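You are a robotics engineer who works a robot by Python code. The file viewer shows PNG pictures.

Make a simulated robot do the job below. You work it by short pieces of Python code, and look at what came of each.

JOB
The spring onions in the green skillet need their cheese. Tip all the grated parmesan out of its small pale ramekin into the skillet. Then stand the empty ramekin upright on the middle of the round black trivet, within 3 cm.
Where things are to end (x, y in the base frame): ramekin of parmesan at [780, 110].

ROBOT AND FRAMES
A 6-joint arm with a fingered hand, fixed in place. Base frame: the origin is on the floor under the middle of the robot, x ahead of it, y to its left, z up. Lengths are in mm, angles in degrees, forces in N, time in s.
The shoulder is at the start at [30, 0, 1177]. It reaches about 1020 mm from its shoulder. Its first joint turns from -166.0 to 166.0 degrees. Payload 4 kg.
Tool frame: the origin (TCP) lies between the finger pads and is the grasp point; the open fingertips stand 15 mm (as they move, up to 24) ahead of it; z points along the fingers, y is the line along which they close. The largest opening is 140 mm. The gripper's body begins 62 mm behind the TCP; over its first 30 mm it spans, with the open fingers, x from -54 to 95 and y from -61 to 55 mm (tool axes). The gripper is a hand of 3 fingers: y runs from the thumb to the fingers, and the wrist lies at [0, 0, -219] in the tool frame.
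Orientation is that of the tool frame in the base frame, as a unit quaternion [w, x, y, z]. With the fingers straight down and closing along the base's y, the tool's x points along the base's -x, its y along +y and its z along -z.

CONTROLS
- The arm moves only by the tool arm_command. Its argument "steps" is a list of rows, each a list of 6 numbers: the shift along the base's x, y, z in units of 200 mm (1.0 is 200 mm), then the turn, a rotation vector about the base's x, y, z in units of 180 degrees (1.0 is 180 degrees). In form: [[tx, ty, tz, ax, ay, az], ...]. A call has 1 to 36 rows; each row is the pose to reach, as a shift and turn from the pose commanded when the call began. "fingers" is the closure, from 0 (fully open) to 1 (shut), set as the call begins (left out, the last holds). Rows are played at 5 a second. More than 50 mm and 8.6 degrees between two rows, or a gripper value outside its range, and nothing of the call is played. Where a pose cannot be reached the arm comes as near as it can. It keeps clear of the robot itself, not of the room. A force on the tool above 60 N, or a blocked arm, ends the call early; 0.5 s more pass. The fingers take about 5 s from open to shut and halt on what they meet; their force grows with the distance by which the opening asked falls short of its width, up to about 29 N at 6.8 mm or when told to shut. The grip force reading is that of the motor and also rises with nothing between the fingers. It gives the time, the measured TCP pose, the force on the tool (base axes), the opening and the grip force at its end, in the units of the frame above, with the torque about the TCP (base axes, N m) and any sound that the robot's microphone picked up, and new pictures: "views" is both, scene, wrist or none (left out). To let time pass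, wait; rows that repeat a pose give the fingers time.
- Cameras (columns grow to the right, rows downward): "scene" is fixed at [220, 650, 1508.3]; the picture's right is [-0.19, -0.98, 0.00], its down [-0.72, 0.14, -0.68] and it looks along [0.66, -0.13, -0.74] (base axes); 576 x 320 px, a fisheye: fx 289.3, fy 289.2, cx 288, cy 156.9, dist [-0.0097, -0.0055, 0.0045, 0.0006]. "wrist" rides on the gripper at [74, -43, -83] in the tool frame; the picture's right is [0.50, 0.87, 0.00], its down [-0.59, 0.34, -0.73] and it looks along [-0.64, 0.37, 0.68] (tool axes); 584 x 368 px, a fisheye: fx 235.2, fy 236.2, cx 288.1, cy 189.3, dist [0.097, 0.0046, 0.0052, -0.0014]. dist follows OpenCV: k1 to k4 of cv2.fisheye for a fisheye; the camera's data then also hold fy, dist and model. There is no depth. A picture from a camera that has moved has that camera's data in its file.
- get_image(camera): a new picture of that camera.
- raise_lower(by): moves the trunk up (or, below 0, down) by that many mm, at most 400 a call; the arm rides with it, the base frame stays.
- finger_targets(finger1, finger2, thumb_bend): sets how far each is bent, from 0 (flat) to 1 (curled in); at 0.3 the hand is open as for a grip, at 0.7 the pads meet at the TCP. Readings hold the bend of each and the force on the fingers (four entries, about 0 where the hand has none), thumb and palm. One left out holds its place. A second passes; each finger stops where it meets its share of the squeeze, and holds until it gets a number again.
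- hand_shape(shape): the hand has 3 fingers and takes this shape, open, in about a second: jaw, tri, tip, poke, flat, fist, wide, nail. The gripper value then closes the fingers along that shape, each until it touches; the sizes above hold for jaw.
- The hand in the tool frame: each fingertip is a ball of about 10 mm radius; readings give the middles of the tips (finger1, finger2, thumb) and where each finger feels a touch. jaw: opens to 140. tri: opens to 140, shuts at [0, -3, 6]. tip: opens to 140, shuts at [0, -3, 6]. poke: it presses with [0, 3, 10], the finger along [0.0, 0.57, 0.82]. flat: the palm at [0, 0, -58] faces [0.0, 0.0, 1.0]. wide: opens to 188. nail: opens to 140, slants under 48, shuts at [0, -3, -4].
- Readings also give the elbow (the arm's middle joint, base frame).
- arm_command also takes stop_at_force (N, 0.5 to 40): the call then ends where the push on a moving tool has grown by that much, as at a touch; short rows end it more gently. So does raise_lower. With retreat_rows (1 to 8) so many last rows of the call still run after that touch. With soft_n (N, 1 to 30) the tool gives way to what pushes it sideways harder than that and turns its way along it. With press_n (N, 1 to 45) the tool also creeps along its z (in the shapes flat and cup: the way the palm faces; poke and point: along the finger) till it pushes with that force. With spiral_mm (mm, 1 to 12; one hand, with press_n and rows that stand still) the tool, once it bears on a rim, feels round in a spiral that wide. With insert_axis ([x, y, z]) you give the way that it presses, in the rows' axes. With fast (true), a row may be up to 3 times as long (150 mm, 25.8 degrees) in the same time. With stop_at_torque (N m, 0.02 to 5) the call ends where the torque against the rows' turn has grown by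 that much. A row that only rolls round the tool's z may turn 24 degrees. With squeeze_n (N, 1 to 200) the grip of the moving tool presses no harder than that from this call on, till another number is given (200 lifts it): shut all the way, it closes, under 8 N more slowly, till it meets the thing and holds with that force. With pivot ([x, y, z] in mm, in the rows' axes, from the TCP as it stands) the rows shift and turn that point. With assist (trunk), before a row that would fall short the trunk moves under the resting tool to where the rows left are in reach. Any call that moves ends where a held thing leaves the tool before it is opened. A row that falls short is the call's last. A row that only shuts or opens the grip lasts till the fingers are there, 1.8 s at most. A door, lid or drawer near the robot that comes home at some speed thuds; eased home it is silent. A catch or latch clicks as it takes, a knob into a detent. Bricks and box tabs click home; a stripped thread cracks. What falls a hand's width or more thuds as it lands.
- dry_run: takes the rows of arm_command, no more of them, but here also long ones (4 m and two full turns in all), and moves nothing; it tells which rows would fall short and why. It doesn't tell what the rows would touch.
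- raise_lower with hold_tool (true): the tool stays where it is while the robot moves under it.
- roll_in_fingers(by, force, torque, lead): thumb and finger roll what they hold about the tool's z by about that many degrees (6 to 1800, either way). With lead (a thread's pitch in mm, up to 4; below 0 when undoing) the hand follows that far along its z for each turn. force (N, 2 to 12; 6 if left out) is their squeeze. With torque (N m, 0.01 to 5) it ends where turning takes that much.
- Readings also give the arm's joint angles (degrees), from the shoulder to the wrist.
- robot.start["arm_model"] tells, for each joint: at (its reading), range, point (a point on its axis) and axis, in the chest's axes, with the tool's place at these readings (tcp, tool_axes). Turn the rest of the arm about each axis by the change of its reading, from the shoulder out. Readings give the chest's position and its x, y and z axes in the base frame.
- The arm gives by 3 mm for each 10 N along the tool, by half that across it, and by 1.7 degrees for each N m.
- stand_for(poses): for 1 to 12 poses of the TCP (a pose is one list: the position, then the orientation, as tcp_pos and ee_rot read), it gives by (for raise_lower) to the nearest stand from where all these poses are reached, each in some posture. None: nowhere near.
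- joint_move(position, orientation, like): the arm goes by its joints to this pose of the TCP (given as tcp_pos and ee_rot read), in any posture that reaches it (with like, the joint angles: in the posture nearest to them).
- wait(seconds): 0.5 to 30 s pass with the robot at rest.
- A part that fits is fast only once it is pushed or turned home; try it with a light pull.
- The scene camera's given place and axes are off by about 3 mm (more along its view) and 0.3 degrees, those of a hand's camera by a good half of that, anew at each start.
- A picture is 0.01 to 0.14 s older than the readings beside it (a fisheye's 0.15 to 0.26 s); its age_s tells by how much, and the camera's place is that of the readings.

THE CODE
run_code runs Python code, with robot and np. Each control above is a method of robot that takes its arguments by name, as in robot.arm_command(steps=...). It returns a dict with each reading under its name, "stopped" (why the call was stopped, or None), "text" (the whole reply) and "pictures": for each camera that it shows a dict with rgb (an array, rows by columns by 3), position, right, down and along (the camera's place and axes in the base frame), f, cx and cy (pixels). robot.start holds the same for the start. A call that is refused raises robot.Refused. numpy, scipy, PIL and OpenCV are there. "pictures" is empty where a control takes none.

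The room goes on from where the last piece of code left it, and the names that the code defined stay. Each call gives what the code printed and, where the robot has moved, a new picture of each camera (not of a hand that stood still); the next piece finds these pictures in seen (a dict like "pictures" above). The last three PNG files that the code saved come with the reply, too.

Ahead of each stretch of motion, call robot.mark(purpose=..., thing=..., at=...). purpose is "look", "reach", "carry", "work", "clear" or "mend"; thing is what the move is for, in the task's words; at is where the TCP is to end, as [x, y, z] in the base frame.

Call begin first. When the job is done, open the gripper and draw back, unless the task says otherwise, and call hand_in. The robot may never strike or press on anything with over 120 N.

Request:
begin()

```text
The code runs in /workdir/runs/start0.
time: 0.0
tcp_pos: [263.8, 331.0, 1310.3]
ee_rot: [0.0, 0.0, 1.0, 0.0]
force: [-0.2, 0.0, -0.1]
torque: [-0.01, 0.01, 0.03]
finger_gap: 139.9
finger_force: 0.1
shape: jaw
bend: [0.3, 0.3, 0.3]
finger forces: [0.1, 0.0, 0.0, 0.0, 0.0, 0.0]
fingertips: [[70.0, 40.1, 6.2], [-69.9, 39.1, 6.6], [0.1, -79.8, 5.6]]
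joint angles: [-54.8, -4.8, 0.0, 91.7, 0.0, 90.0, -35.2]
elbow: [13.9, -26.4, 1542.9]
trunk travel left (down, up): [-176.0, 414.0]
chest position: [-0.4, 0.6, 1177.2]
chest axes: [[1.0, -0.0002, -0.0001], [0.0002, 1.0, -0.0001], [0.0001, 0.0001, 1.0]]
at 0 s; pictures: scene, wrist
```

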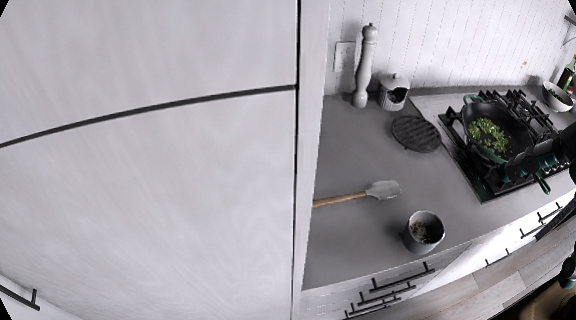

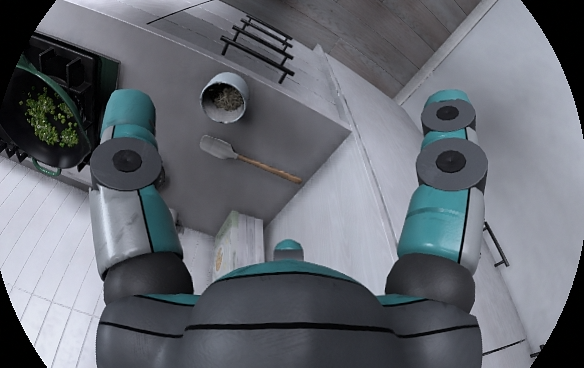

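```python
import cv2, json
from PIL import Image
st=robot.start
for k,v in st.items():
    if k!='pictures': print(k, v)
for c,p in st['pictures'].items():
    print(c,{k:v for k,v in p.items() if k!='rgb'})
def up(p,box,s,name):
    im=Image.fromarray(p['rgb']).crop(box)
    im=im.resize((im.width*s,im.height*s),Image.BICUBIC); im.save(name)
up(st['pictures']['scene'],(300,0,576,320),4,'a.png')
up(st['pictures']['wrist'],(0,0,360,260),4,'b.png')
```

```text
stopped None
text time: 0.0
tcp_pos: [263.8, 331.0, 1310.3]
ee_rot: [0.0, 0.0, 1.0, 0.0]
force: [-0.2, 0.0, -0.1]
torque: [-0.01, 0.01, 0.03]
finger_gap: 139.9
finger_force: 0.1
shape: jaw
bend: [0.3, 0.3, 0.3]
finger forces: [0.1, 0.0, 0.0, 0.0, 0.0, 0.0]
fingertips: [[70.0, 40.1, 6.2], [-69.9, 39.1, 6.6], [0.1, -79.8, 5.6]]
joint angles: [-54.8, -4.8, 0.0, 91.7, 0.0, 90.0, -35.2]
elbow: [13.9, -26.4, 1542.9]
trunk travel left (down, up): [-176.0, 414.0]
chest position: [-0.4, 0.6, 1177.2]
chest axes: [[1.0, -0.0002, -0.0001], [0.0002, 1.0, -0.0001], [0.0001, 0.0001, 1.0]]
time 0.0
tcp_pos [263.8, 331.0, 1310.3]
ee_rot [0.0, 0.0, 1.0, 0.0]
force [-0.2, 0.0, -0.1]
torque [-0.01, 0.01, 0.03]
finger_gap 139.9
finger_force 0.1
shape jaw
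bend [0.3, 0.3, 0.3]
finger forces [0.1, 0.0, 0.0, 0.0, 0.0, 0.0]
fingertips [[70.0, 40.1, 6.2], [-69.9, 39.1, 6.6], [0.1, -79.8, 5.6]]
joint angles [-54.8, -4.8, 0.0, 91.7, 0.0, 90.0, -35.2]
elbow [13.9, -26.4, 1542.9]
trunk travel left (down, up) [-176.0, 414.0]
chest position [-0.4, 0.6, 1177.2]
chest axes [[1.0, -0.0002, -0.0001], [0.0002, 1.0, -0.0001], [0.0001, 0.0001, 1.0]]
arm_model {'at': [-54.76, -4.82, 0.0, 91.68, 0.0, 90.0, -35.22], 'range': [[-164.0, 164.0], [-52.0, 84.0], [0.0, 0.0], [28.0, 167.0], [-164.0, 164.0], [-115.0, 115.0], [-172.0, 172.0]], 'point': [[29.9, -0.1, -165.4], [29.9, -0.2, 0.2], [24.6, -7.7, 109.1], [12.2, -25.2, 363.0], [206.0, 249.2, 353.2], [263.7, 330.8, 353.2], [263.7, 330.8, 288.2]], 'axis': [[0.0001, 0.0001, -1.0], [0.0, 0.0, 0.0], [0.0, 0.0, 0.0], [0.0, 0.0, 0.0], [0.5769, 0.8168, 0.0002], [-0.8168, 0.5769, -0.0001], [0.0002, 0.0001, -1.0]], 'slides': [False, False, False, False, False, False, False], 'tcp': [263.7, 330.9, 134.1], 'tool_axes': [[-1.0, 0.0002, -0.0002], [0.0002, 1.0, 0.0001], [0.0002, 0.0001, -1.0]]}
scene {'position': array([ 220. ,  650. , 1508.3]), 'right': array([-0.1934, -0.9811,  0.    ]), 'down': array([-0.7221,  0.1423, -0.677 ]), 'along': array([ 0.6642, -0.1309, -0.736 ]), 'f': 289.3, 'cx': 288.0, 'cy': 156.9, 'fy': 289.2, 'dist': array([-0.0097, -0.0055,  0.0045,  0.0006]), 'model': 'fisheye', 'age_s': 0.168}
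wrist {'position': array([ 191.1,  287.3, 1393.8]), 'right': array([-0.4993,  0.8664,  0.0011]), 'down': array([0.5895, 0.3388, 0.7333]), 'along': array([ 0.635 ,  0.3667, -0.6799]), 'f': 235.2, 'cx': 288.1, 'cy': 189.3, 'fy': 236.2, 'dist': array([ 0.097 ,  0.0046,  0.0052, -0.0014]), 'model': 'fisheye', 'age_s': 0.162}
at 0 s; pictures: a.png, b.png
```

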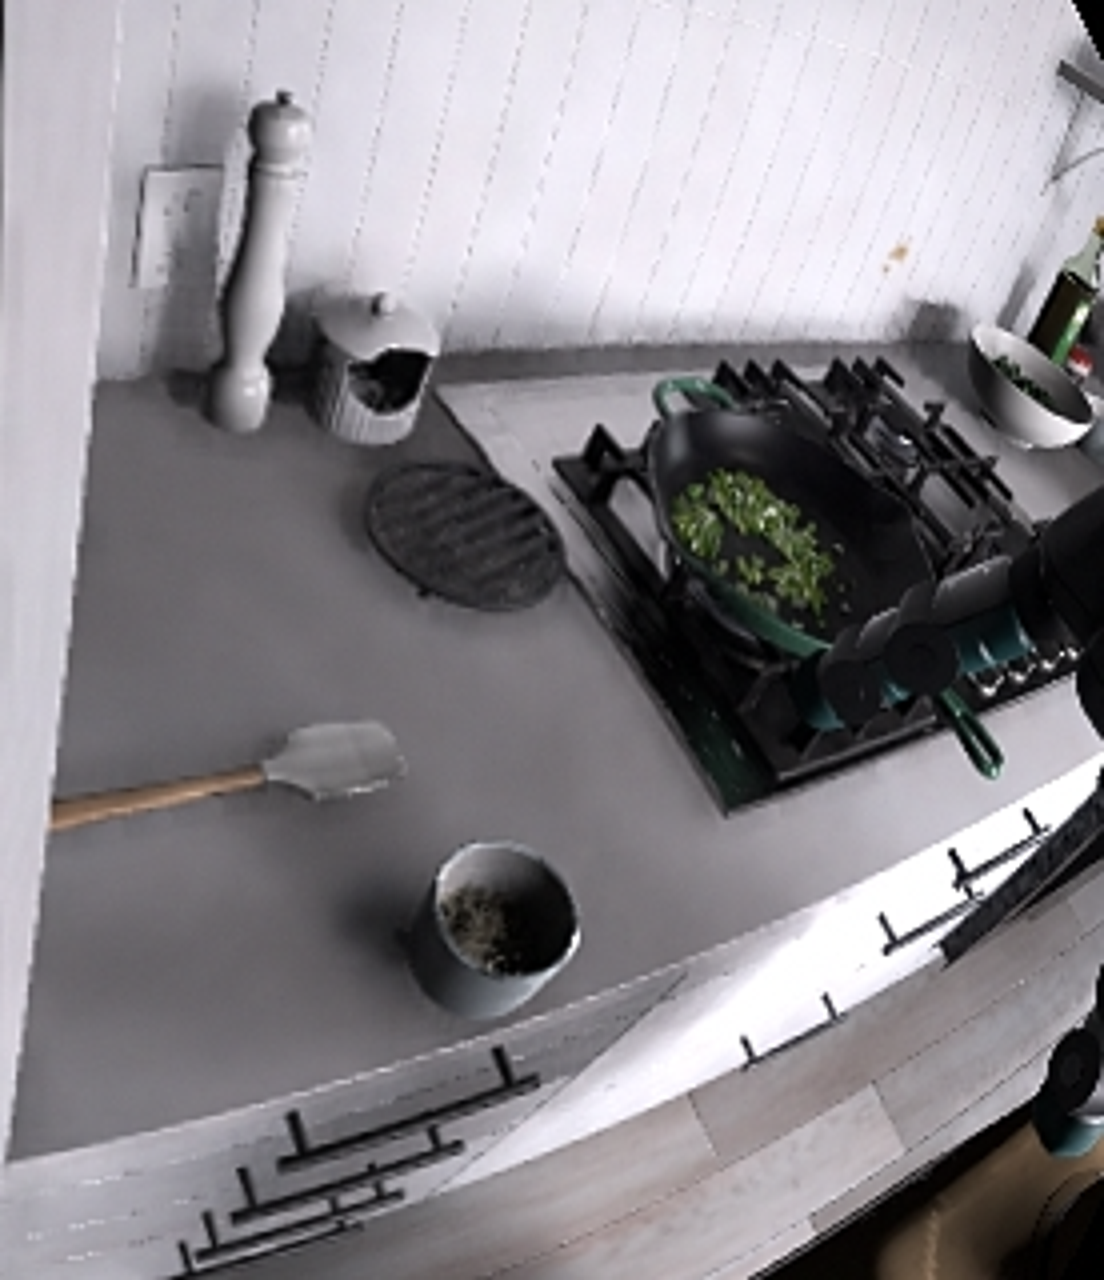

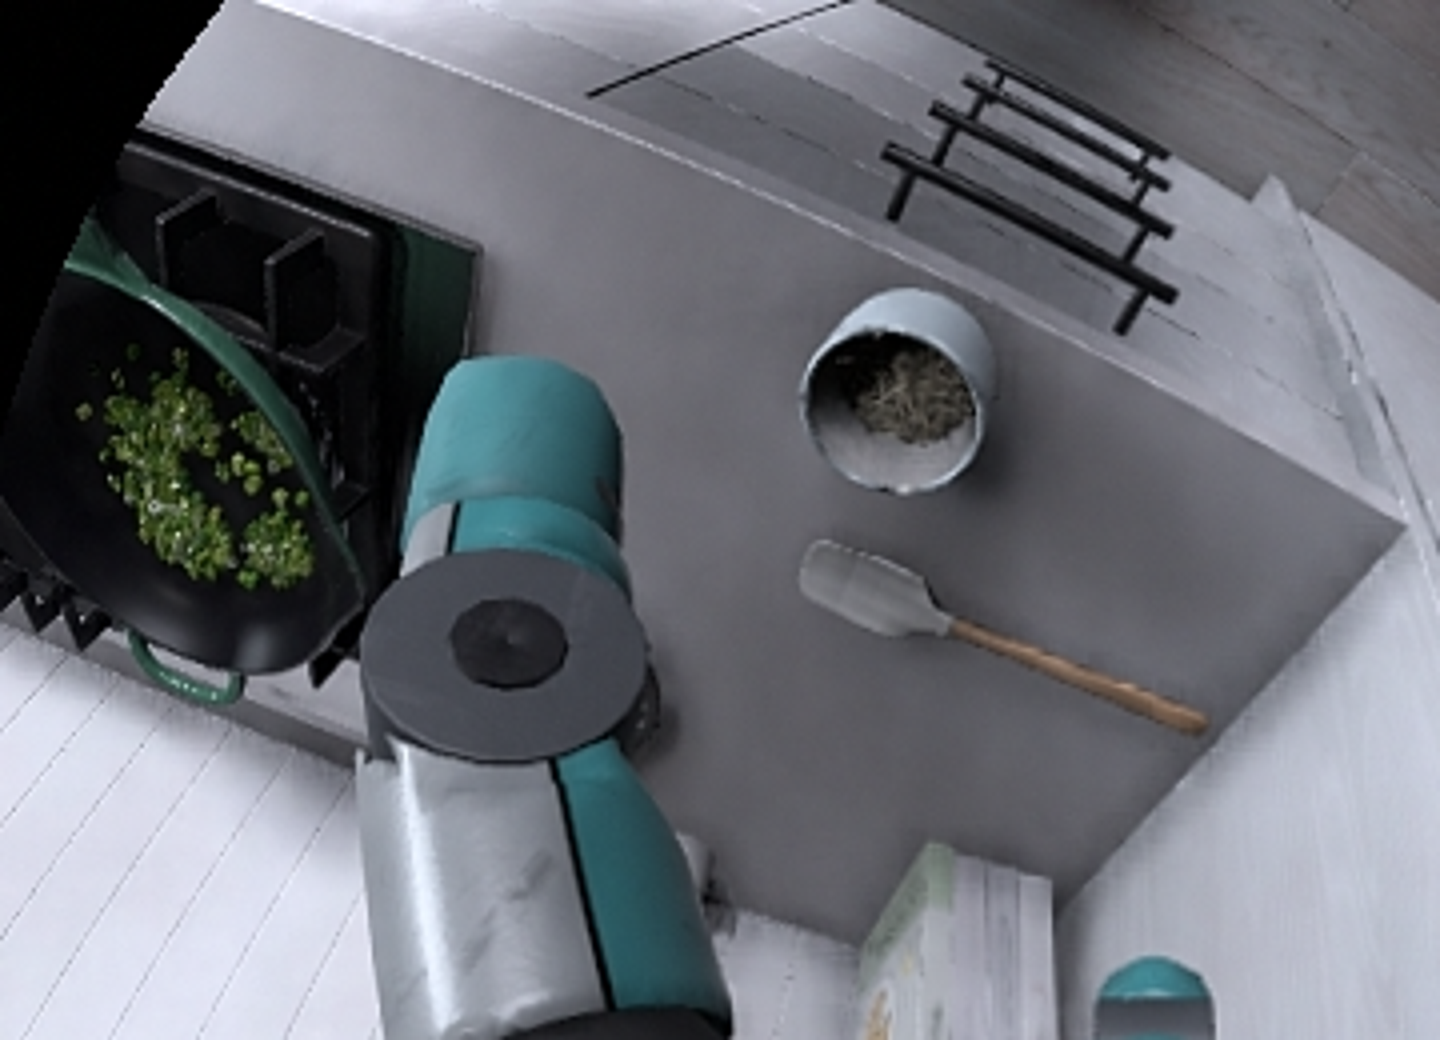

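```python
from scipy.spatial.transform import Rotation as Rot
from scipy.optimize import least_squares
def ray(p,u,v):
    x=(u-p['cx'])/p['f']; y=(v-p['cy'])/p['fy']
    td=np.hypot(x,y); k=p['dist']; t=td
    for i in range(30):
        f=t*(1+k[0]*t**2+k[1]*t**4+k[2]*t**6+k[3]*t**8)-td
        df=1+3*k[0]*t**2+5*k[1]*t**4+7*k[2]*t**6+9*k[3]*t**8
        t-=f/df
    s=np.sin(t)/max(td,1e-9)
    d=np.array(p['right'])*x*s+np.array(p['down'])*y*s+np.array(p['along'])*np.cos(t)
    return np.array(p['position'],float),d/np.linalg.norm(d)
def proj(p,P):
    P=np.atleast_2d(np.array(P,float))-p['position']
    x=P@p['right'];y=P@p['down'];z=P@p['along']
    r=np.hypot(x,y);t=np.arctan2(r,z);k=p['dist']
    td=t*(1+k[0]*t**2+k[1]*t**4+k[2]*t**6+k[3]*t**8)
    return np.stack([p['cx']+p['f']*td*x/r,p['cy']+p['fy']*td*y/r],1)
def tri(*obs):
    A=np.zeros((3,3));b=np.zeros(3);rs=[]
    for p,u,v in obs:
        o,d=ray(p,u,v);M=np.eye(3)-np.outer(d,d);A+=M;b+=M@o;rs.append((o,M))
    X=np.linalg.solve(A,b)
    return X.round(1),[round(float(np.linalg.norm(M@(X-o))),1) for o,M in rs]
def onz(p,u,v,z):
    o,d=ray(p,u,v);return (o+d*(z-o[2])/d[2]).round(1)
S0=st['pictures']['scene'];W0=st['pictures']['wrist']
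def s(u,v): return (S0,300+(u+.5)/4-.5,(v+.5)/4-.5)
def w(u,v): return (W0,(u+.5)/4-.5,(v+.5)/4-.5)
print('spat neck',tri(s(264,772),w(948,627)))
print('hob corner',tri(s(727,815),w(483,246)))
print('rim c',tri(s(507,910),w(893,412)))
print('handle',tri(s(537,1081),w(884,151)),tri(s(280,1163),w(1176,296)))
up(S0,(390,195,460,265),14,'a.png')
up(W0,(190,60,260,130),14,'b.png')
up(S0,(430,75,576,210),8,'c.png')
```

```text
spat neck (array([603.5, 366.4, 903.3]), [1.6, 1.6])
hob corner (array([478.3,  24. , 899.7]), [0.7, 0.7])
rim c (array([441.4, 279.8, 955.7]), [1.1, 1.1])
handle (array([372.5, 207.1, 790.5]), [1.1, 1.1]) (array([372.2, 407.9, 790.8]), [1.2, 1.2])
at 0 s; pictures: a.png, b.png, c.png
```

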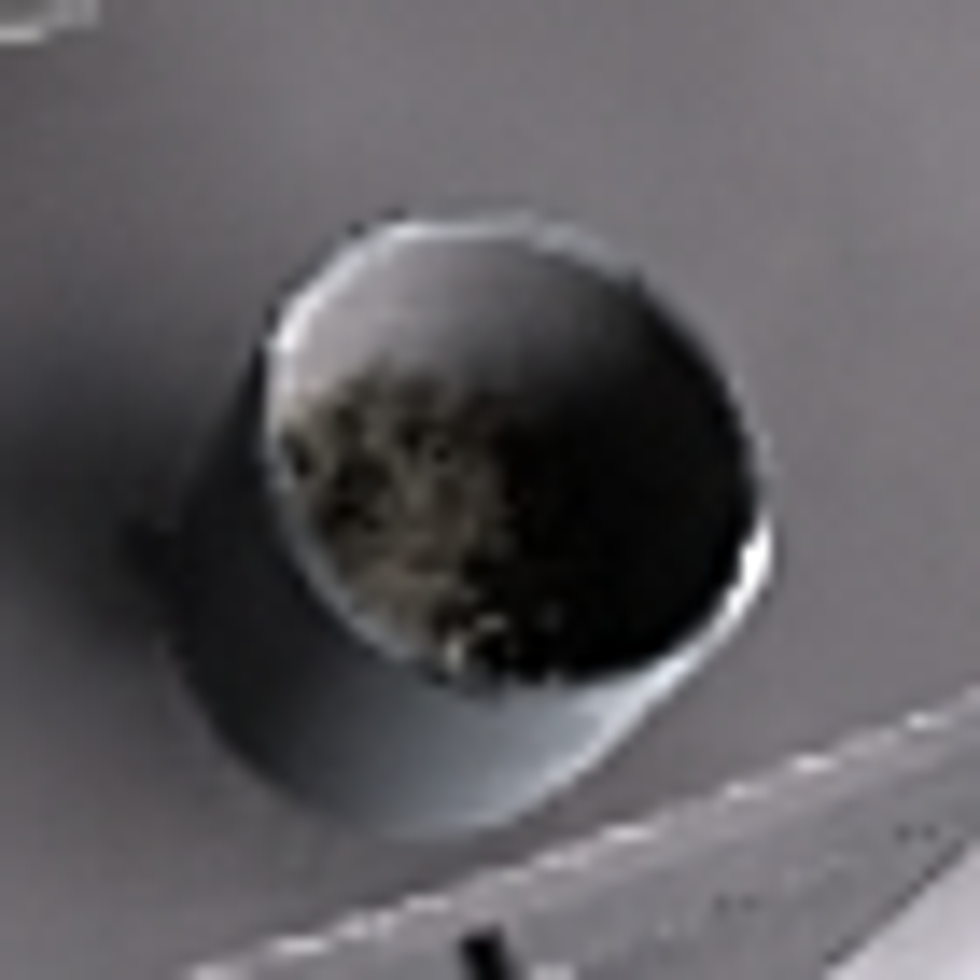

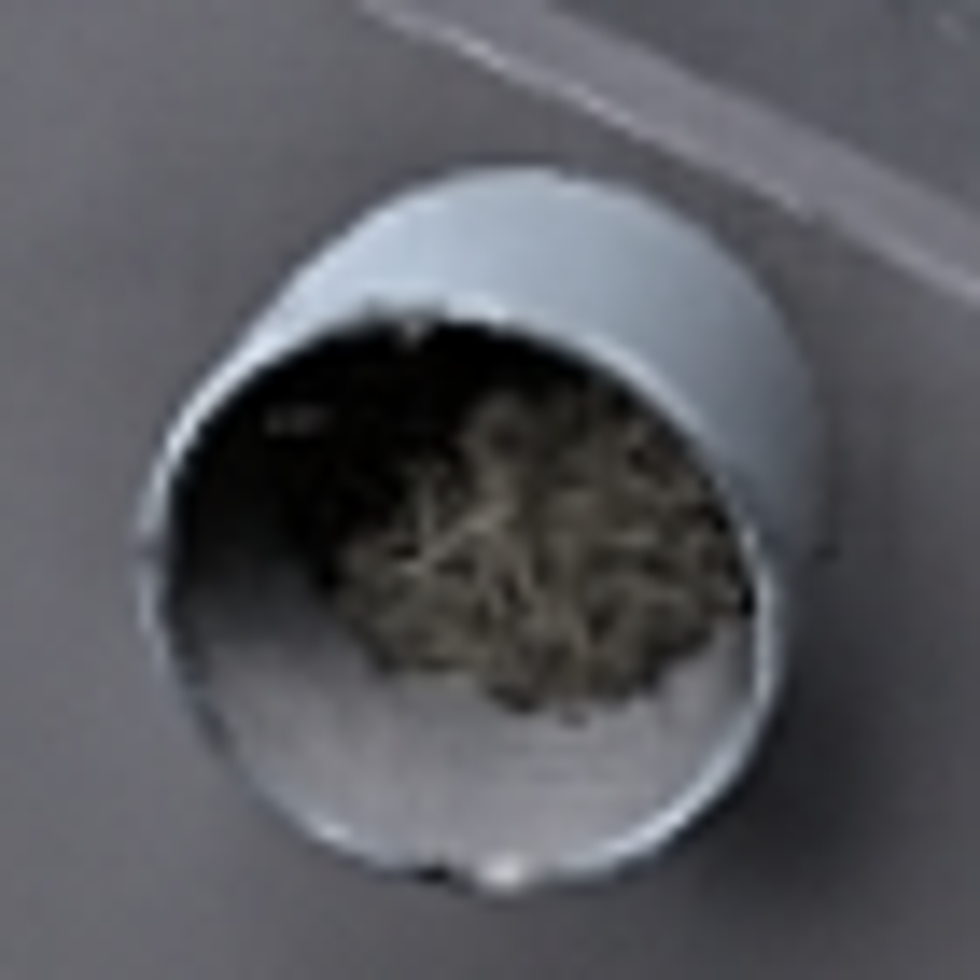

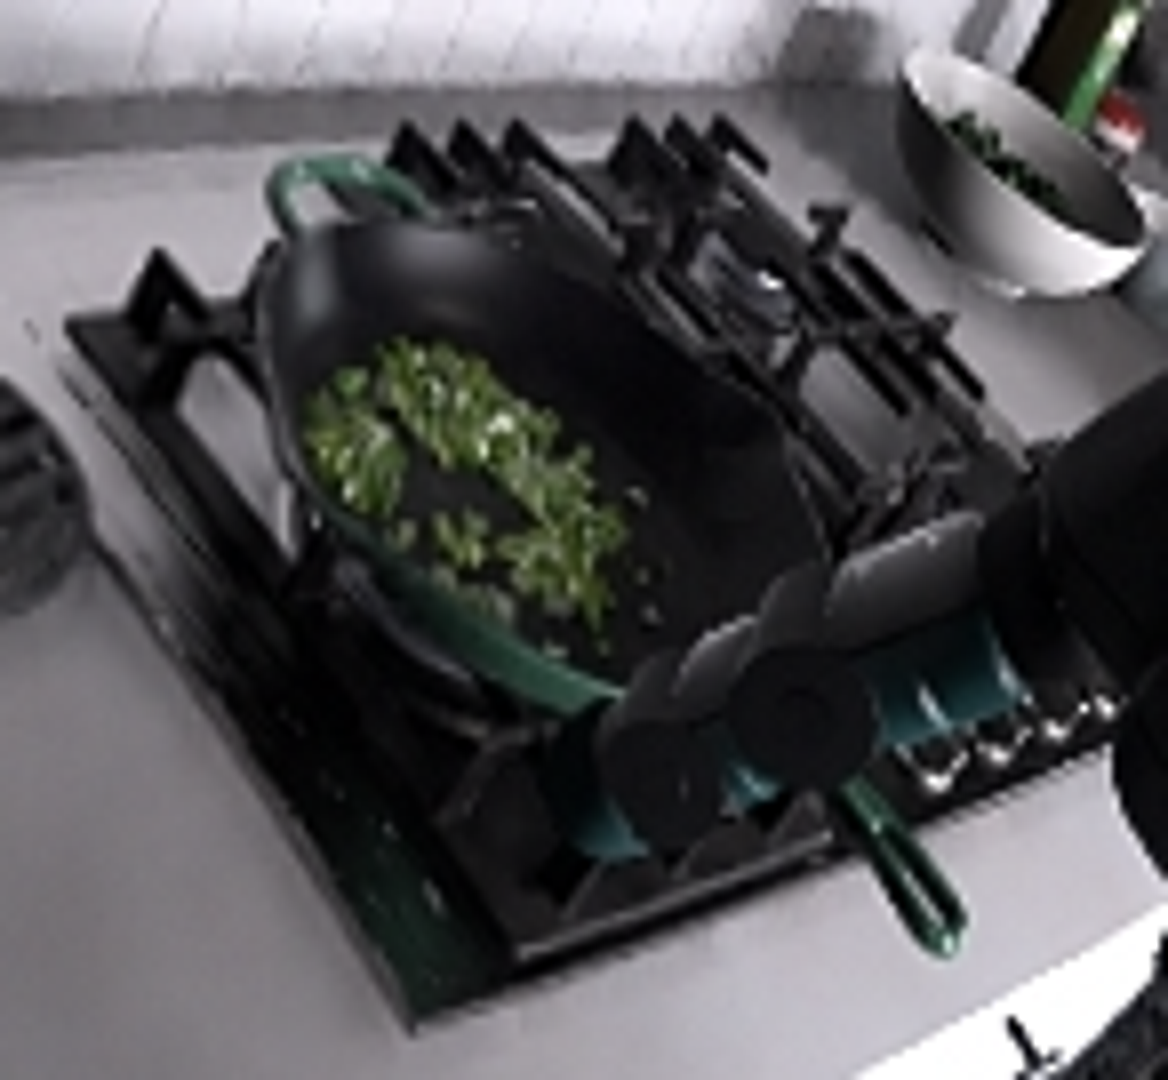

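```python
def px(box,sc,pts): return [(box[0]+(u+.5)/sc-.5,box[1]+(v+.5)/sc-.5) for u,v in pts]
def fitc(obs,x0,z=None):
    def res(q):
        zz=q[3] if z is None else z
        r=[]
        for p,pts in obs:
            for u,v in pts:
                o,d=ray(p,u,v);X=o+d*(zz-o[2])/d[2]
                r.append(np.hypot(X[0]-q[0],X[1]-q[1])-q[2])
        return r
    s_=least_squares(res,x0 if z is None else x0[:3]);return s_.x.round(1),np.std(s_.fun).round(2)
rs=px((390,195),14,[(268,350),(320,265),(400,222),(500,217),(600,248),(690,325),(750,425),(770,540),(740,620),(670,675),(560,700),(450,680),(350,625),(290,540),(266,440)])
rw=px((190,60),14,[(140,550),(160,450),(230,365),(330,315),(430,300),(560,325),(680,400),(760,510),(785,620),(760,740),(690,830),(600,878),(500,890),(380,870),(260,800),(180,700)])
print('rim',fitc([(S0,rs),(W0,rw)],[441,280,42,956]))
bs=px((390,195),14,[(175,630),(215,730),(290,800),(380,835),(460,833),(550,795)])
bw=px((190,60),14,[(350,220),(430,180),(520,168),(620,185),(720,250),(790,350),(820,440)])
print('bot',fitc([(S0,bs),(W0,bw)],[441,280,42,900]))
for z in (890,895,900,905): print(z,fitc([(S0,bs)],[441,280,42,900],z),fitc([(W0,bw)],[441,280,42,900],z))
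tv=[s(*q)[1:] for q in [(367,510),(385,475),(430,461),(490,472),(540,505),(565,550),(550,592),(505,609),(450,598),(400,568),(374,540)]]
for z in (900,910,920): print('trivet',z,fitc([(S0,tv)],[780,110,80,900],z))
ks=px((430,75),8,[(258,300),(290,240),(380,218),(480,228),(600,285),(700,360),(800,470),(830,560),(620,695),(500,635),(400,570),(320,495),(280,420)])
kw=[w(*q)[1:] for q in [(75,270),(160,300),(230,370),(290,450),(330,530),(362,600),(320,650),(260,675),(180,655),(100,605),(40,545),(5,495)]]
print('skillet',fitc([(S0,ks),(W0,kw)],[650,-120,130,990]))
print('helper handle',tri((S0,*px((430,75),8,[(285,165)])[0]),w(232,698)))
print('onion',tri((S0,*px((430,75),8,[(460,540)])[0]),w(240,470)), tri((S0,*px((430,75),8,[(637,495)])[0]),w(83,411)))
for z in (980,1000,1020):print('handle tip',onz(S0,*px((430,75),8,[(945,950)])[0],z))
print('counter edge',onz(*s(10,1165),897),onz(*s(680,965),897),onz(*w(1405,525),897),onz(*w(260,3),897),onz(*w(1060,910),897))
print('mill',onz(*s(240,415),897),'salt',onz(*s(365,415),897),'wall',onz(*s(440,355),897))
```

```text
rim (array([442. , 279.6,  47.6, 956.4]), np.float64(1.33))
bot (array([442. , 278.6,  44.1, 895.8]), np.float64(0.87))
890 (array([442.5, 275.6,  44. ]), np.float64(0.3)) (array([447.8, 278.2,  46.3]), np.float64(0.36))
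895 (array([440.7, 278.6,  43.6]), np.float64(0.3)) (array([445.3, 278.3,  45.8]), np.float64(0.36))
900 (array([438.9, 281.6,  43.2]), np.float64(0.3)) (array([442.7, 278.3,  45.4]), np.float64(0.36))
905 (array([437.1, 284.7,  42.9]), np.float64(0.3)) (array([440.2, 278.4,  44.9]), np.float64(0.35))
trivet 900 (array([796.7,  94.8,  91.6]), np.float64(1.21))
trivet 910 (array([787.2, 104. ,  90.1]), np.float64(1.19))
trivet 920 (array([777.8, 113.1,  88.6]), np.float64(1.17))
skillet (array([ 661.2, -151.2,  151.4, 1001.1]), np.float64(4.93))
helper handle (array([ 841.3, -119.3, 1004.1]), [5.2, 5.2])
onion (array([ 658. , -111.2,  954.2]), [0.1, 0.1]) (array([ 658.3, -239.1,  959.3]), [1.6, 1.6])
handle tip [ 395.5 -191.7  980. ]
handle tip [ 388.9 -159.8 1000. ]
handle tip [ 382.3 -128.  1020. ]
counter edge [386.  586.7 897. ] [386.3 132.3 897. ] [389.9 584.7 897. ] [ 388.8 -133.1  897. ] [881.5 583.  897. ]
mill [979.  237.4 897. ] salt [962.7 114.6 897. ] wall [1049.8  -21.6  897. ]
at 0 s; pictures: none, as the robot has not moved
```

```python
def Rq(q): return Rot.from_quat([q[1],q[2],q[3],q[0]])
def qR(R): q=R.as_quat(); return [q[3],q[0],q[1],q[2]]
R0=Rq(st['ee_rot']);P0=np.array(st['tcp_pos'])
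def toolray(p,u,v,P,R):
    o,d=ray(p,u,v);return R.inv().apply(o-P),R.inv().apply(d)
er=np.array([np.cos(np.pi/6),.5,0]);n=np.array([.5,-np.cos(np.pi/6),0])
for name,uv in dict(big=(451,161),bigL=(416,163),bigR=(487,163),small=(447,113),smallL=(421,116),smallR=(475,116),tip=(446,90),base=(430,290),baseL=(386,285),baseR=(474,290),linkL=(400,235),linkR=(482,235)).items():
    o,d=toolray(W0,*uv,P0,R0)
    out=[]
    for off in (0,8,12,15):
        X=o+d*(off-o@n)/(d@n);out.append((round(X@er,1),round(X[2],1)))
    print(name,np.array(out).tolist())
up(W0,(60,60,520,368),3,'a.png')
im=S0['rgb'].astype(float)/255
im=(im**0.5*255).astype(np.uint8)
up({'rgb':im},(470,100,576,320),6,'b.png')
```

```text
big [[69.2, -22.6], [66.2, -29.1], [64.7, -32.4], [63.5, -34.9]]
bigL [[56.9, -17.2], [55.2, -24.3], [54.3, -27.9], [53.7, -30.6]]
bigR [[80.3, -29.5], [76.1, -35.3], [74.0, -38.2], [72.4, -40.4]]
small [[81.2, 4.2], [76.8, -5.3], [74.7, -10.0], [73.1, -13.6]]
smallL [[70.3, 9.1], [67.1, -0.9], [65.6, -5.9], [64.4, -9.6]]
smallR [[90.2, -4.5], [84.9, -13.0], [82.3, -17.2], [80.3, -20.4]]
tip [[89.8, 21.0], [84.5, 9.7], [81.9, 4.1], [79.9, -0.1]]
base [[45.0, -64.8], [44.6, -66.8], [44.4, -67.8], [44.2, -68.6]]
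baseL [[32.8, -59.9], [33.7, -62.4], [34.2, -63.7], [34.5, -64.7]]
baseR [[56.6, -68.4], [54.9, -70.0], [54.1, -70.8], [53.5, -71.4]]
linkL [[41.3, -44.7], [41.3, -48.9], [41.3, -51.0], [41.2, -52.6]]
linkR [[65.3, -53.8], [62.7, -57.0], [61.4, -58.6], [60.4, -59.8]]
at 0 s; pictures: a.png, b.png
```

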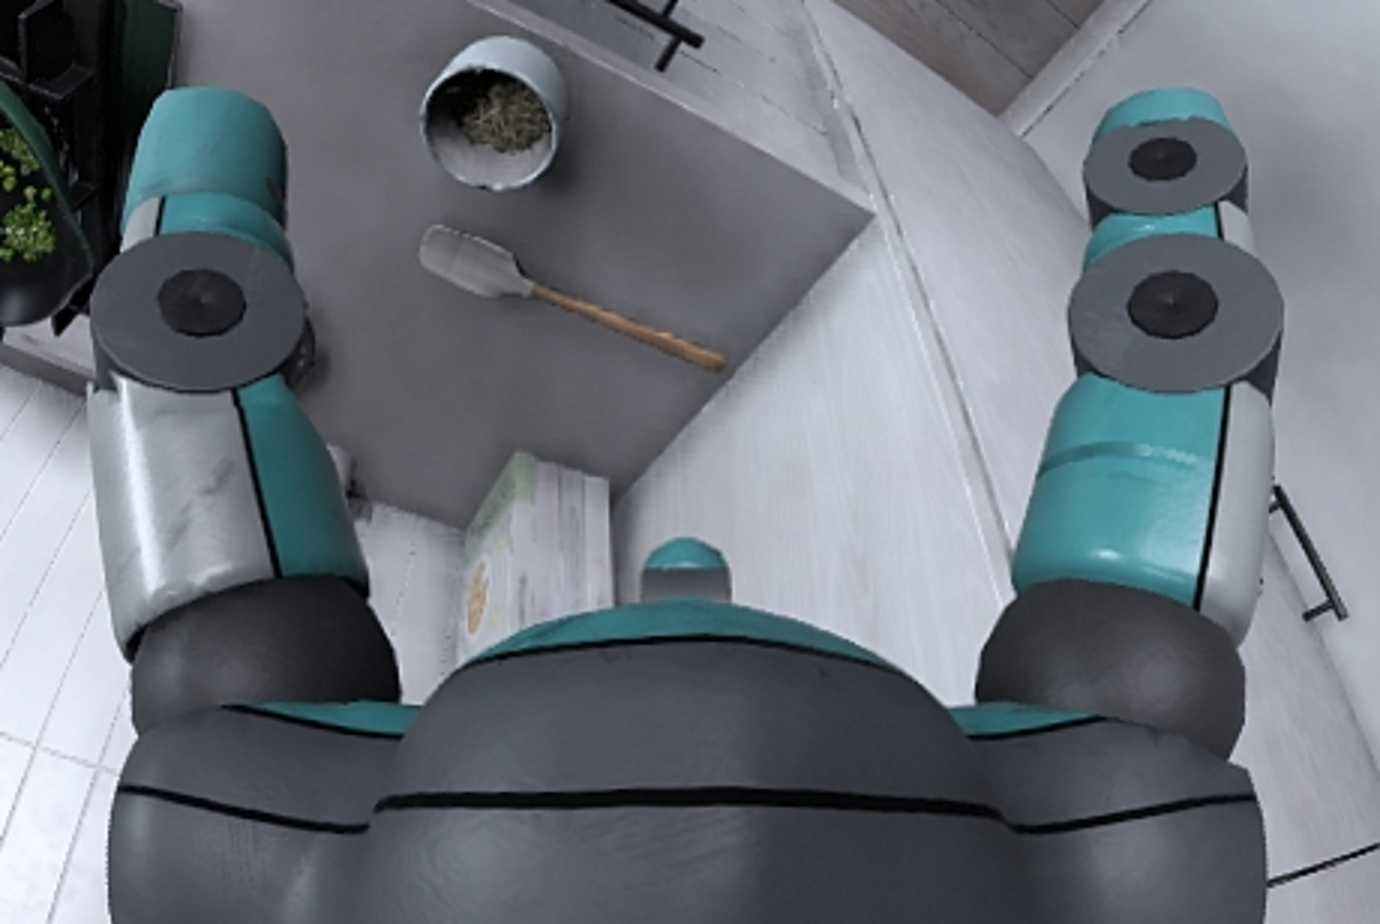

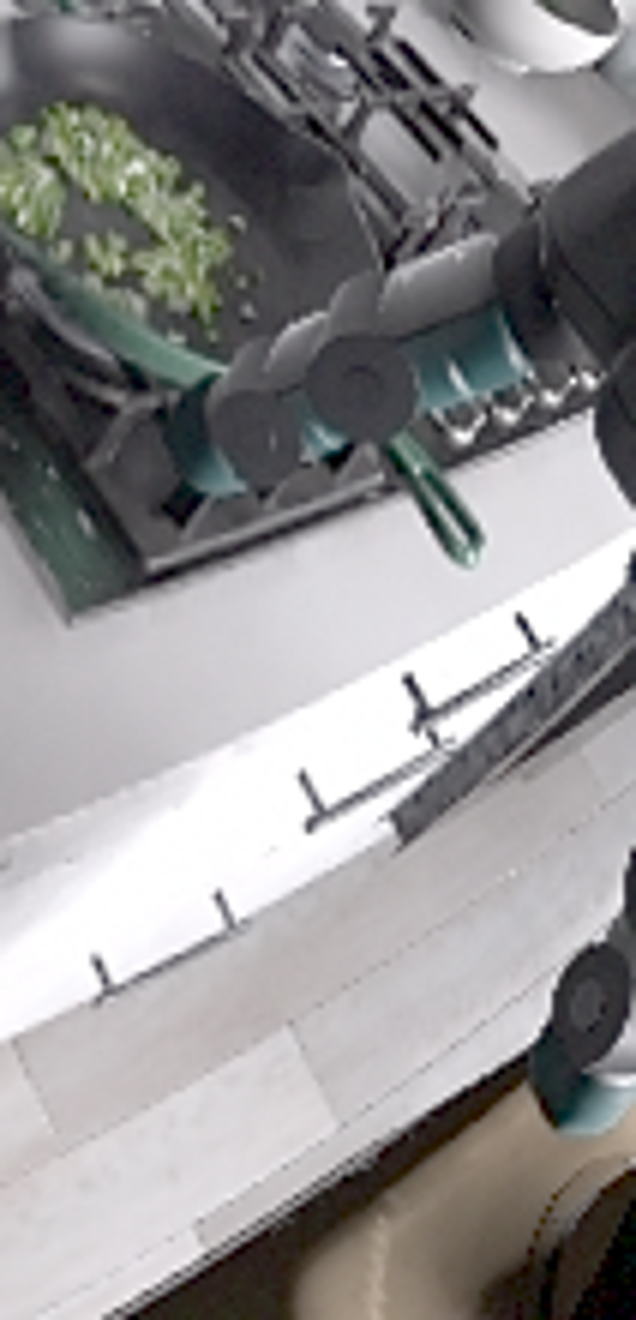

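```python
cmdP=P0.copy();cmdR=R0
def Ryaw(phi): return Rot.from_euler('z',phi-90,degrees=True)*R0
def rows(poses): return [list((np.array(P)-cmdP)/200)+list((R*cmdR.inv()).as_rotvec()/np.pi) for P,R in poses]
PAN=np.array([660,-150.])
LIP=np.array([0,47.5,-10.])
def pourpose(phi,th,off,lz):
    d=np.array([np.cos(np.radians(phi)),np.sin(np.radians(phi)),0])
    ax=np.cross([0,0,1],d)
    R=Rot.from_rotvec(ax*np.radians(th))*Ryaw(phi)
    L=np.array([*PAN,lz])+d*off
    return L-R.apply(LIP),R
def joints(P,R,sh=np.array([30,0,1177.])):
    W=P+R.apply([0,0,-219]);v=W-sh;D=np.linalg.norm(v);az=np.arctan2(v[1],v[0]);el=np.arcsin(v[2]/D)
    a=np.arccos(np.clip((364**2+D*D-436**2)/(2*364*D),-1,1))
    h=np.array([np.cos(az),np.sin(az),0]);E=sh+364*(h*np.cos(el+a)+np.array([0,0,np.sin(el+a)]))
    f=(W-E)/436;z=R.apply([0,0,1]);side=np.cross([0,0,1],h);dn=np.cross(side,f)
    return dict(W=W.round(),E=E.round(),j4=round(np.degrees(np.arctan2(z@side,z@dn))),j5=round(np.degrees(np.arccos(f@z))))
for phi in (90,105,120,135):
    poses=[([442,279.5,1010],Ryaw(phi)),([442,279.5,946],Ryaw(phi)),([470,220,1090],Ryaw(phi))]
    for th,lz in ((0,1100),(45,1070),(70,1050),(90,1045),(110,1075),(130,1125),(140,1160),(90,1090),(0,1110)):
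        poses.append(pourpose(phi,th,30,lz))
    poses+=[([780,110,1080],Ryaw(phi)),([780,110,965],Ryaw(phi))]
    r=robot.dry_run(steps=rows(poses));print(phi,r['text'])
    for P,R in poses[3:10]: print('   ',np.round(P),joints(np.array(P),R))
```

```text
90 every row is in reach
fingertips at the last pose, as now bent (base frame): [[710.0, 150.0, 959.0], [850.0, 150.0, 959.0], [780.0, 30.0, 959.0]]
    [ 660. -168. 1090.] {'W': array([ 660., -168., 1309.]), 'E': array([ 262.,  -62., 1451.]), 'j4': 0, 'j5': 71}
    [ 660. -161. 1097.] {'W': array([ 660.,   -6., 1251.]), 'E': array([ 272.,   -2., 1449.]), 'j4': -48, 'j5': 71}
    [ 660. -146. 1091.] {'W': array([ 660.,   60., 1166.]), 'E': array([ 304.,   26., 1415.]), 'j4': -70, 'j5': 83}
    [ 660. -130. 1092.] {'W': array([ 660.,   89., 1092.]), 'E': array([ 332.,   43., 1376.]), 'j4': -85, 'j5': 96}
    [ 660. -113. 1123.] {'W': array([ 660.,   93., 1048.]), 'E': array([ 348.,   47., 1349.]), 'j4': -99, 'j5': 110}
    [ 660.  -97. 1168.] {'W': array([ 660.,   71., 1027.]), 'E': array([ 355.,   36., 1337.]), 'j4': -117, 'j5': 121}
    [ 660.  -90. 1198.] {'W': array([ 660.,   51., 1030.]), 'E': array([ 354.,   26., 1340.]), 'j4': -128, 'j5': 126}
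105 every row is in reach
fingertips at the last pose, as now bent (base frame): [[702.0, 131.0, 959.0], [837.0, 167.0, 959.0], [801.0, 33.0, 959.0]]
    [ 665. -167. 1090.] {'W': array([ 665., -167., 1309.]), 'E': array([ 265.,  -62., 1448.]), 'j4': 0, 'j5': 71}
    [ 663. -160. 1097.] {'W': array([ 623.,  -11., 1251.]), 'E': array([ 246.,   -4., 1470.]), 'j4': -53, 'j5': 58}
    [ 659. -146. 1091.] {'W': array([ 606.,   53., 1166.]), 'E': array([ 273.,   22., 1447.]), 'j4': -80, 'j5': 70}
    [ 655. -131. 1092.] {'W': array([ 598.,   81., 1092.]), 'E': array([ 305.,   39., 1412.]), 'j4': -95, 'j5': 85}
    [ 650. -114. 1123.] {'W': array([ 597.,   84., 1048.]), 'E': array([ 325.,   44., 1386.]), 'j4': -108, 'j5': 101}
    [ 646.  -99. 1168.] {'W': array([ 603.,   63., 1027.]), 'E': array([ 336.,   34., 1371.]), 'j4': -123, 'j5': 116}
    [ 644.  -92. 1198.] {'W': array([ 608.,   44., 1030.]), 'E': array([ 337.,   23., 1371.]), 'j4': -132, 'j5': 122}
120 every row is in reach
fingertips at the last pose, as now bent (base frame): [[699.0, 110.0, 959.0], [821.0, 180.0, 959.0], [820.0, 41.0, 959.0]]
    [ 669. -165. 1090.] {'W': array([ 669., -165., 1309.]), 'E': array([ 268.,  -62., 1446.]), 'j4': 0, 'j5': 72}
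    [ 665. -159. 1097.] {'W': array([ 588.,  -25., 1251.]), 'E': array([ 221.,   -9., 1487.]), 'j4': -57, 'j5': 45}
    [ 658. -146. 1091.] {'W': array([ 555.,   32., 1166.]), 'E': array([ 244.,   13., 1471.]), 'j4': -93, 'j5': 57}
    [ 650. -133. 1092.] {'W': array([ 540.,   57., 1092.]), 'E': array([ 280.,   28., 1441.]), 'j4': -109, 'j5': 76}
    [ 642. -118. 1123.] {'W': array([ 539.,   60., 1048.]), 'E': array([ 304.,   32., 1415.]), 'j4': -120, 'j5': 95}
    [ 634. -104. 1168.] {'W': array([ 550.,   41., 1027.]), 'E': array([ 319.,   23., 1397.]), 'j4': -132, 'j5': 112}
    [ 630.  -98. 1198.] {'W': array([ 560.,   24., 1030.]), 'E': array([ 321.,   13., 1395.]), 'j4': -139, 'j5': 119}
135 would fall short: row 8, 9, 10, 11 (row 8: joint 3 at its end (1 is at the shoulder); short by 23.0 mm and 14.0 degrees; another posture of the arm reaches the last pose; with assist the robot looks for a place from which the rows are in reach)
fingertips at the last pose, as now bent (base frame): [[702.0, 89.0, 959.0], [801.0, 188.0, 959.0], [837.0, 53.0, 959.0]]
    [ 672. -162. 1090.] {'W': array([ 672., -162., 1309.]), 'E': array([ 270.,  -61., 1444.]), 'j4': 0, 'j5': 72}
    [ 668. -158. 1097.] {'W': array([ 558.,  -48., 1251.]), 'E': array([ 200.,  -15., 1498.]), 'j4': -59, 'j5': 32}
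    [ 657. -147. 1091.] {'W': array([ 5.110e+02, -1.000e+00,  1.166e+03]), 'E': array([ 2.180e+02, -1.000e+00,  1.489e+03]), 'j4': -112, 'j5': 45}
    [ 646. -136. 1092.] {'W': array([ 491.,   19., 1092.]), 'E': array([ 258.,    9., 1461.]), 'j4': -128, 'j5': 69}
    [ 634. -124. 1123.] {'W': array([ 488.,   22., 1048.]), 'E': array([ 287.,   12., 1435.]), 'j4': -136, 'j5': 91}
    [ 623. -113. 1168.] {'W': array([ 504.,    6., 1027.]), 'E': array([ 305.,    3., 1415.]), 'j4': -144, 'j5': 109}
    [ 618. -108. 1198.] {'W': array([ 518.,   -8., 1030.]), 'E': array([ 308.,   -5., 1412.]), 'j4': -150, 'j5': 117}
at 0 s; pictures: scene, wrist
```

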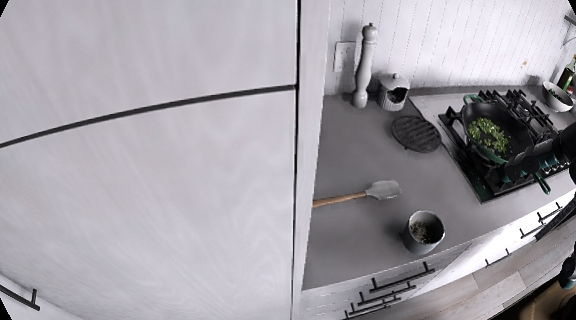

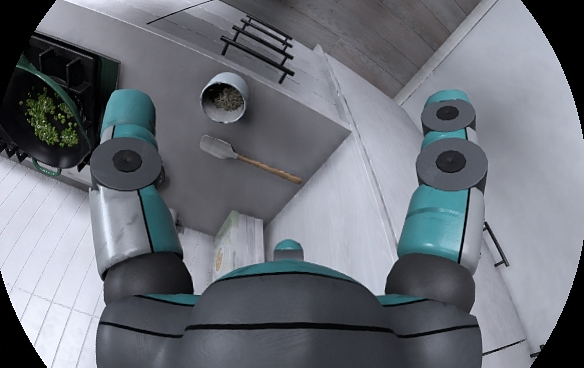

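```python
for phi in (80,90,100,110,120):
    poses=[([442,279.5,1010],Ryaw(phi)),([442,279.5,946],Ryaw(phi)),([470,220,1090],Ryaw(phi))]
    ths=[0,20,45,70,90,100,110,120,125,130,135,140,145,150,155,160]
    for th in ths:
        lz=np.interp(th,[0,45,70,90,110,130,140,160],[1100,1070,1050,1045,1075,1125,1160,1200])
        poses.append(pourpose(phi,th,30,lz))
    r=robot.dry_run(steps=rows(poses));print(phi,r['text'].split('\n')[0],[k for k in r])
print(list(enumerate(ths,4)))
```

```text
80 every row is in reach ['stopped', 'text', 'every row is in reach', 'fingertips at the last pose, as now bent (base frame)', 'pictures']
90 every row is in reach ['stopped', 'text', 'every row is in reach', 'fingertips at the last pose, as now bent (base frame)', 'pictures']
100 would fall short: row 19 (row 19: the arm would meet the robot's body; short by 3.0 mm and 3.0 degrees; the last pose is in reach with the trunk moved by -50.0 mm; with assist the robot looks for a place from which the rows are in reach) ['stopped', 'text', 'would fall short', 'fingertips at the last pose, as now bent (base frame)', 'pictures']
110 every row is in reach ['stopped', 'text', 'every row is in reach', 'fingertips at the last pose, as now bent (base frame)', 'pictures']
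120 every row is in reach ['stopped', 'text', 'every row is in reach', 'fingertips at the last pose, as now bent (base frame)', 'pictures']
[(4, 0), (5, 20), (6, 45), (7, 70), (8, 90), (9, 100), (10, 110), (11, 120), (12, 125), (13, 130), (14, 135), (15, 140), (16, 145), (17, 150), (18, 155), (19, 160)]
at 0 s; pictures: scene, wrist
```

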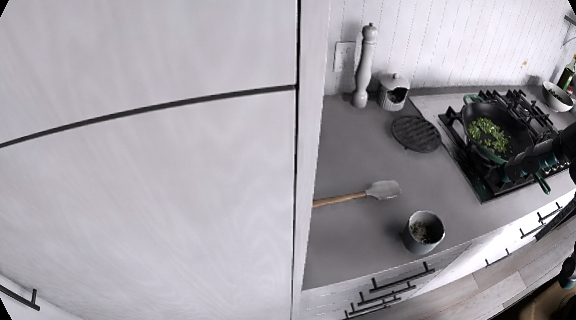

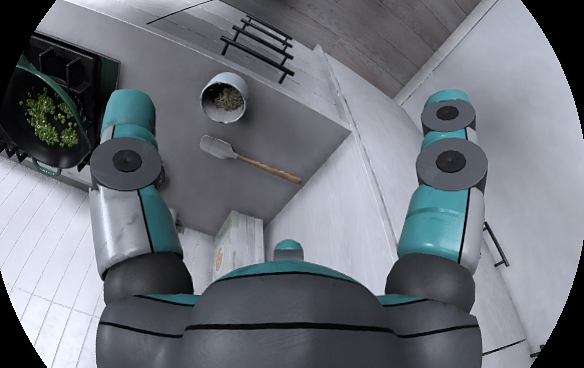

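```python
def ease(t): return t*t*(3-2*t)
def play(poses,**kw):
    global cmdP,cmdR
    r=robot.arm_command(steps=rows(poses),**kw)
    if r['stopped'] is None: cmdP,cmdR=np.array(poses[-1][0],float),poses[-1][1]
    else: cmdP,cmdR=np.array(r['tcp_pos']),Rq(r['ee_rot'])
    print('stopped:',r['stopped']);print(r['text']);return r
def bez(pts,t):
    p=[np.array(q,float) for q in pts]
    while len(p)>1: p=[a*(1-t)+b*t for a,b in zip(p,p[1:])]
    return p[0]
robot.mark(purpose='reach',thing='ramekin of parmesan',at=[442,279.5,946])
N=14
r=play([(bez([cmdP,[442,279.5,1200],[442,279.5,1015]],ease(i/N)),R0) for i in range(1,N+1)])
print(joints(cmdP,cmdR))
```

```text
stopped: None
time: 3.4
tcp_pos: [442.4, 279.4, 1016.4]
ee_rot: [0.0, 0.0, 1.0, 0.0]
force: [0.4, 0.4, -0.2]
torque: [0.0, 0.0, 0.04]
finger_gap: 139.9
finger_force: 0.1
shape: jaw
bend: [0.3, 0.3, 0.3]
finger forces: [0.1, 0.1, 0.0, 0.0, 0.1, 0.0]
fingertips: [[70.0, 40.1, 6.2], [-69.9, 39.1, 6.6], [0.1, -79.8, 5.6]]
joint angles: [-34.2, 30.1, 0.0, 140.1, 0.0, 90.0, -55.7]
elbow: [180.7, 102.6, 1492.7]
joints allow a turn about the tool's z of: [220.0, -110.0]
trunk travel left (down, up): [-176.0, 414.0]
chest position: [-0.3, 0.7, 1177.2]
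chest axes: [[1.0, 0.0, -0.0002], [0.0, 1.0, -0.0002], [0.0002, 0.0002, 1.0]]
{'W': array([ 442.,  280., 1234.]), 'E': array([ 160.,   88., 1506.]), 'j4': 0, 'j5': 51}
at 3 s; pictures: scene, wrist
```

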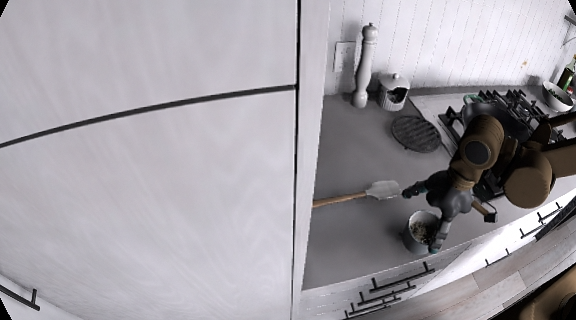

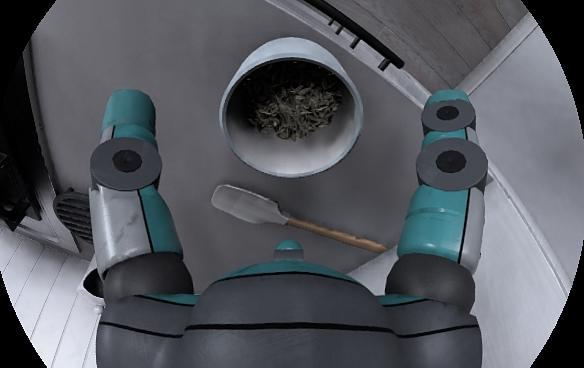

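```python
S1=seen['scene'];W1=seen['wrist']
from PIL import ImageDraw
def circ(c,r,z,n=60): 
    a=np.linspace(0,2*np.pi,n,endpoint=False);return np.stack([c[0]+r*np.cos(a),c[1]+r*np.sin(a),z+0*a],1)
def ov(p,box,sc,name,sets=(),g=1):
    a=((p['rgb']/255.)**g*255).astype(np.uint8)
    im=Image.fromarray(a).crop(box);im=im.resize((im.width*sc,im.height*sc),Image.BICUBIC);D=ImageDraw.Draw(im)
    for pts,col in zip(sets,['red','yellow','cyan','magenta','lime']):
        for u,v in proj(p,pts):
            x=(u+.5-box[0])*sc-.5;y=(v+.5-box[1])*sc-.5;D.ellipse([x-2,y-2,x+2,y+2],fill=col)
    im.save(name)
ov(W1,(200,20,380,200),6,'a.png',[circ((442,279.6),47.6,956.4),circ((442,279),44.1,896)],g=.7)
ov(S1,(380,80,576,280),6,'b.png',g=.6)
```

```text
at 3 s; pictures: a.png, b.png
```

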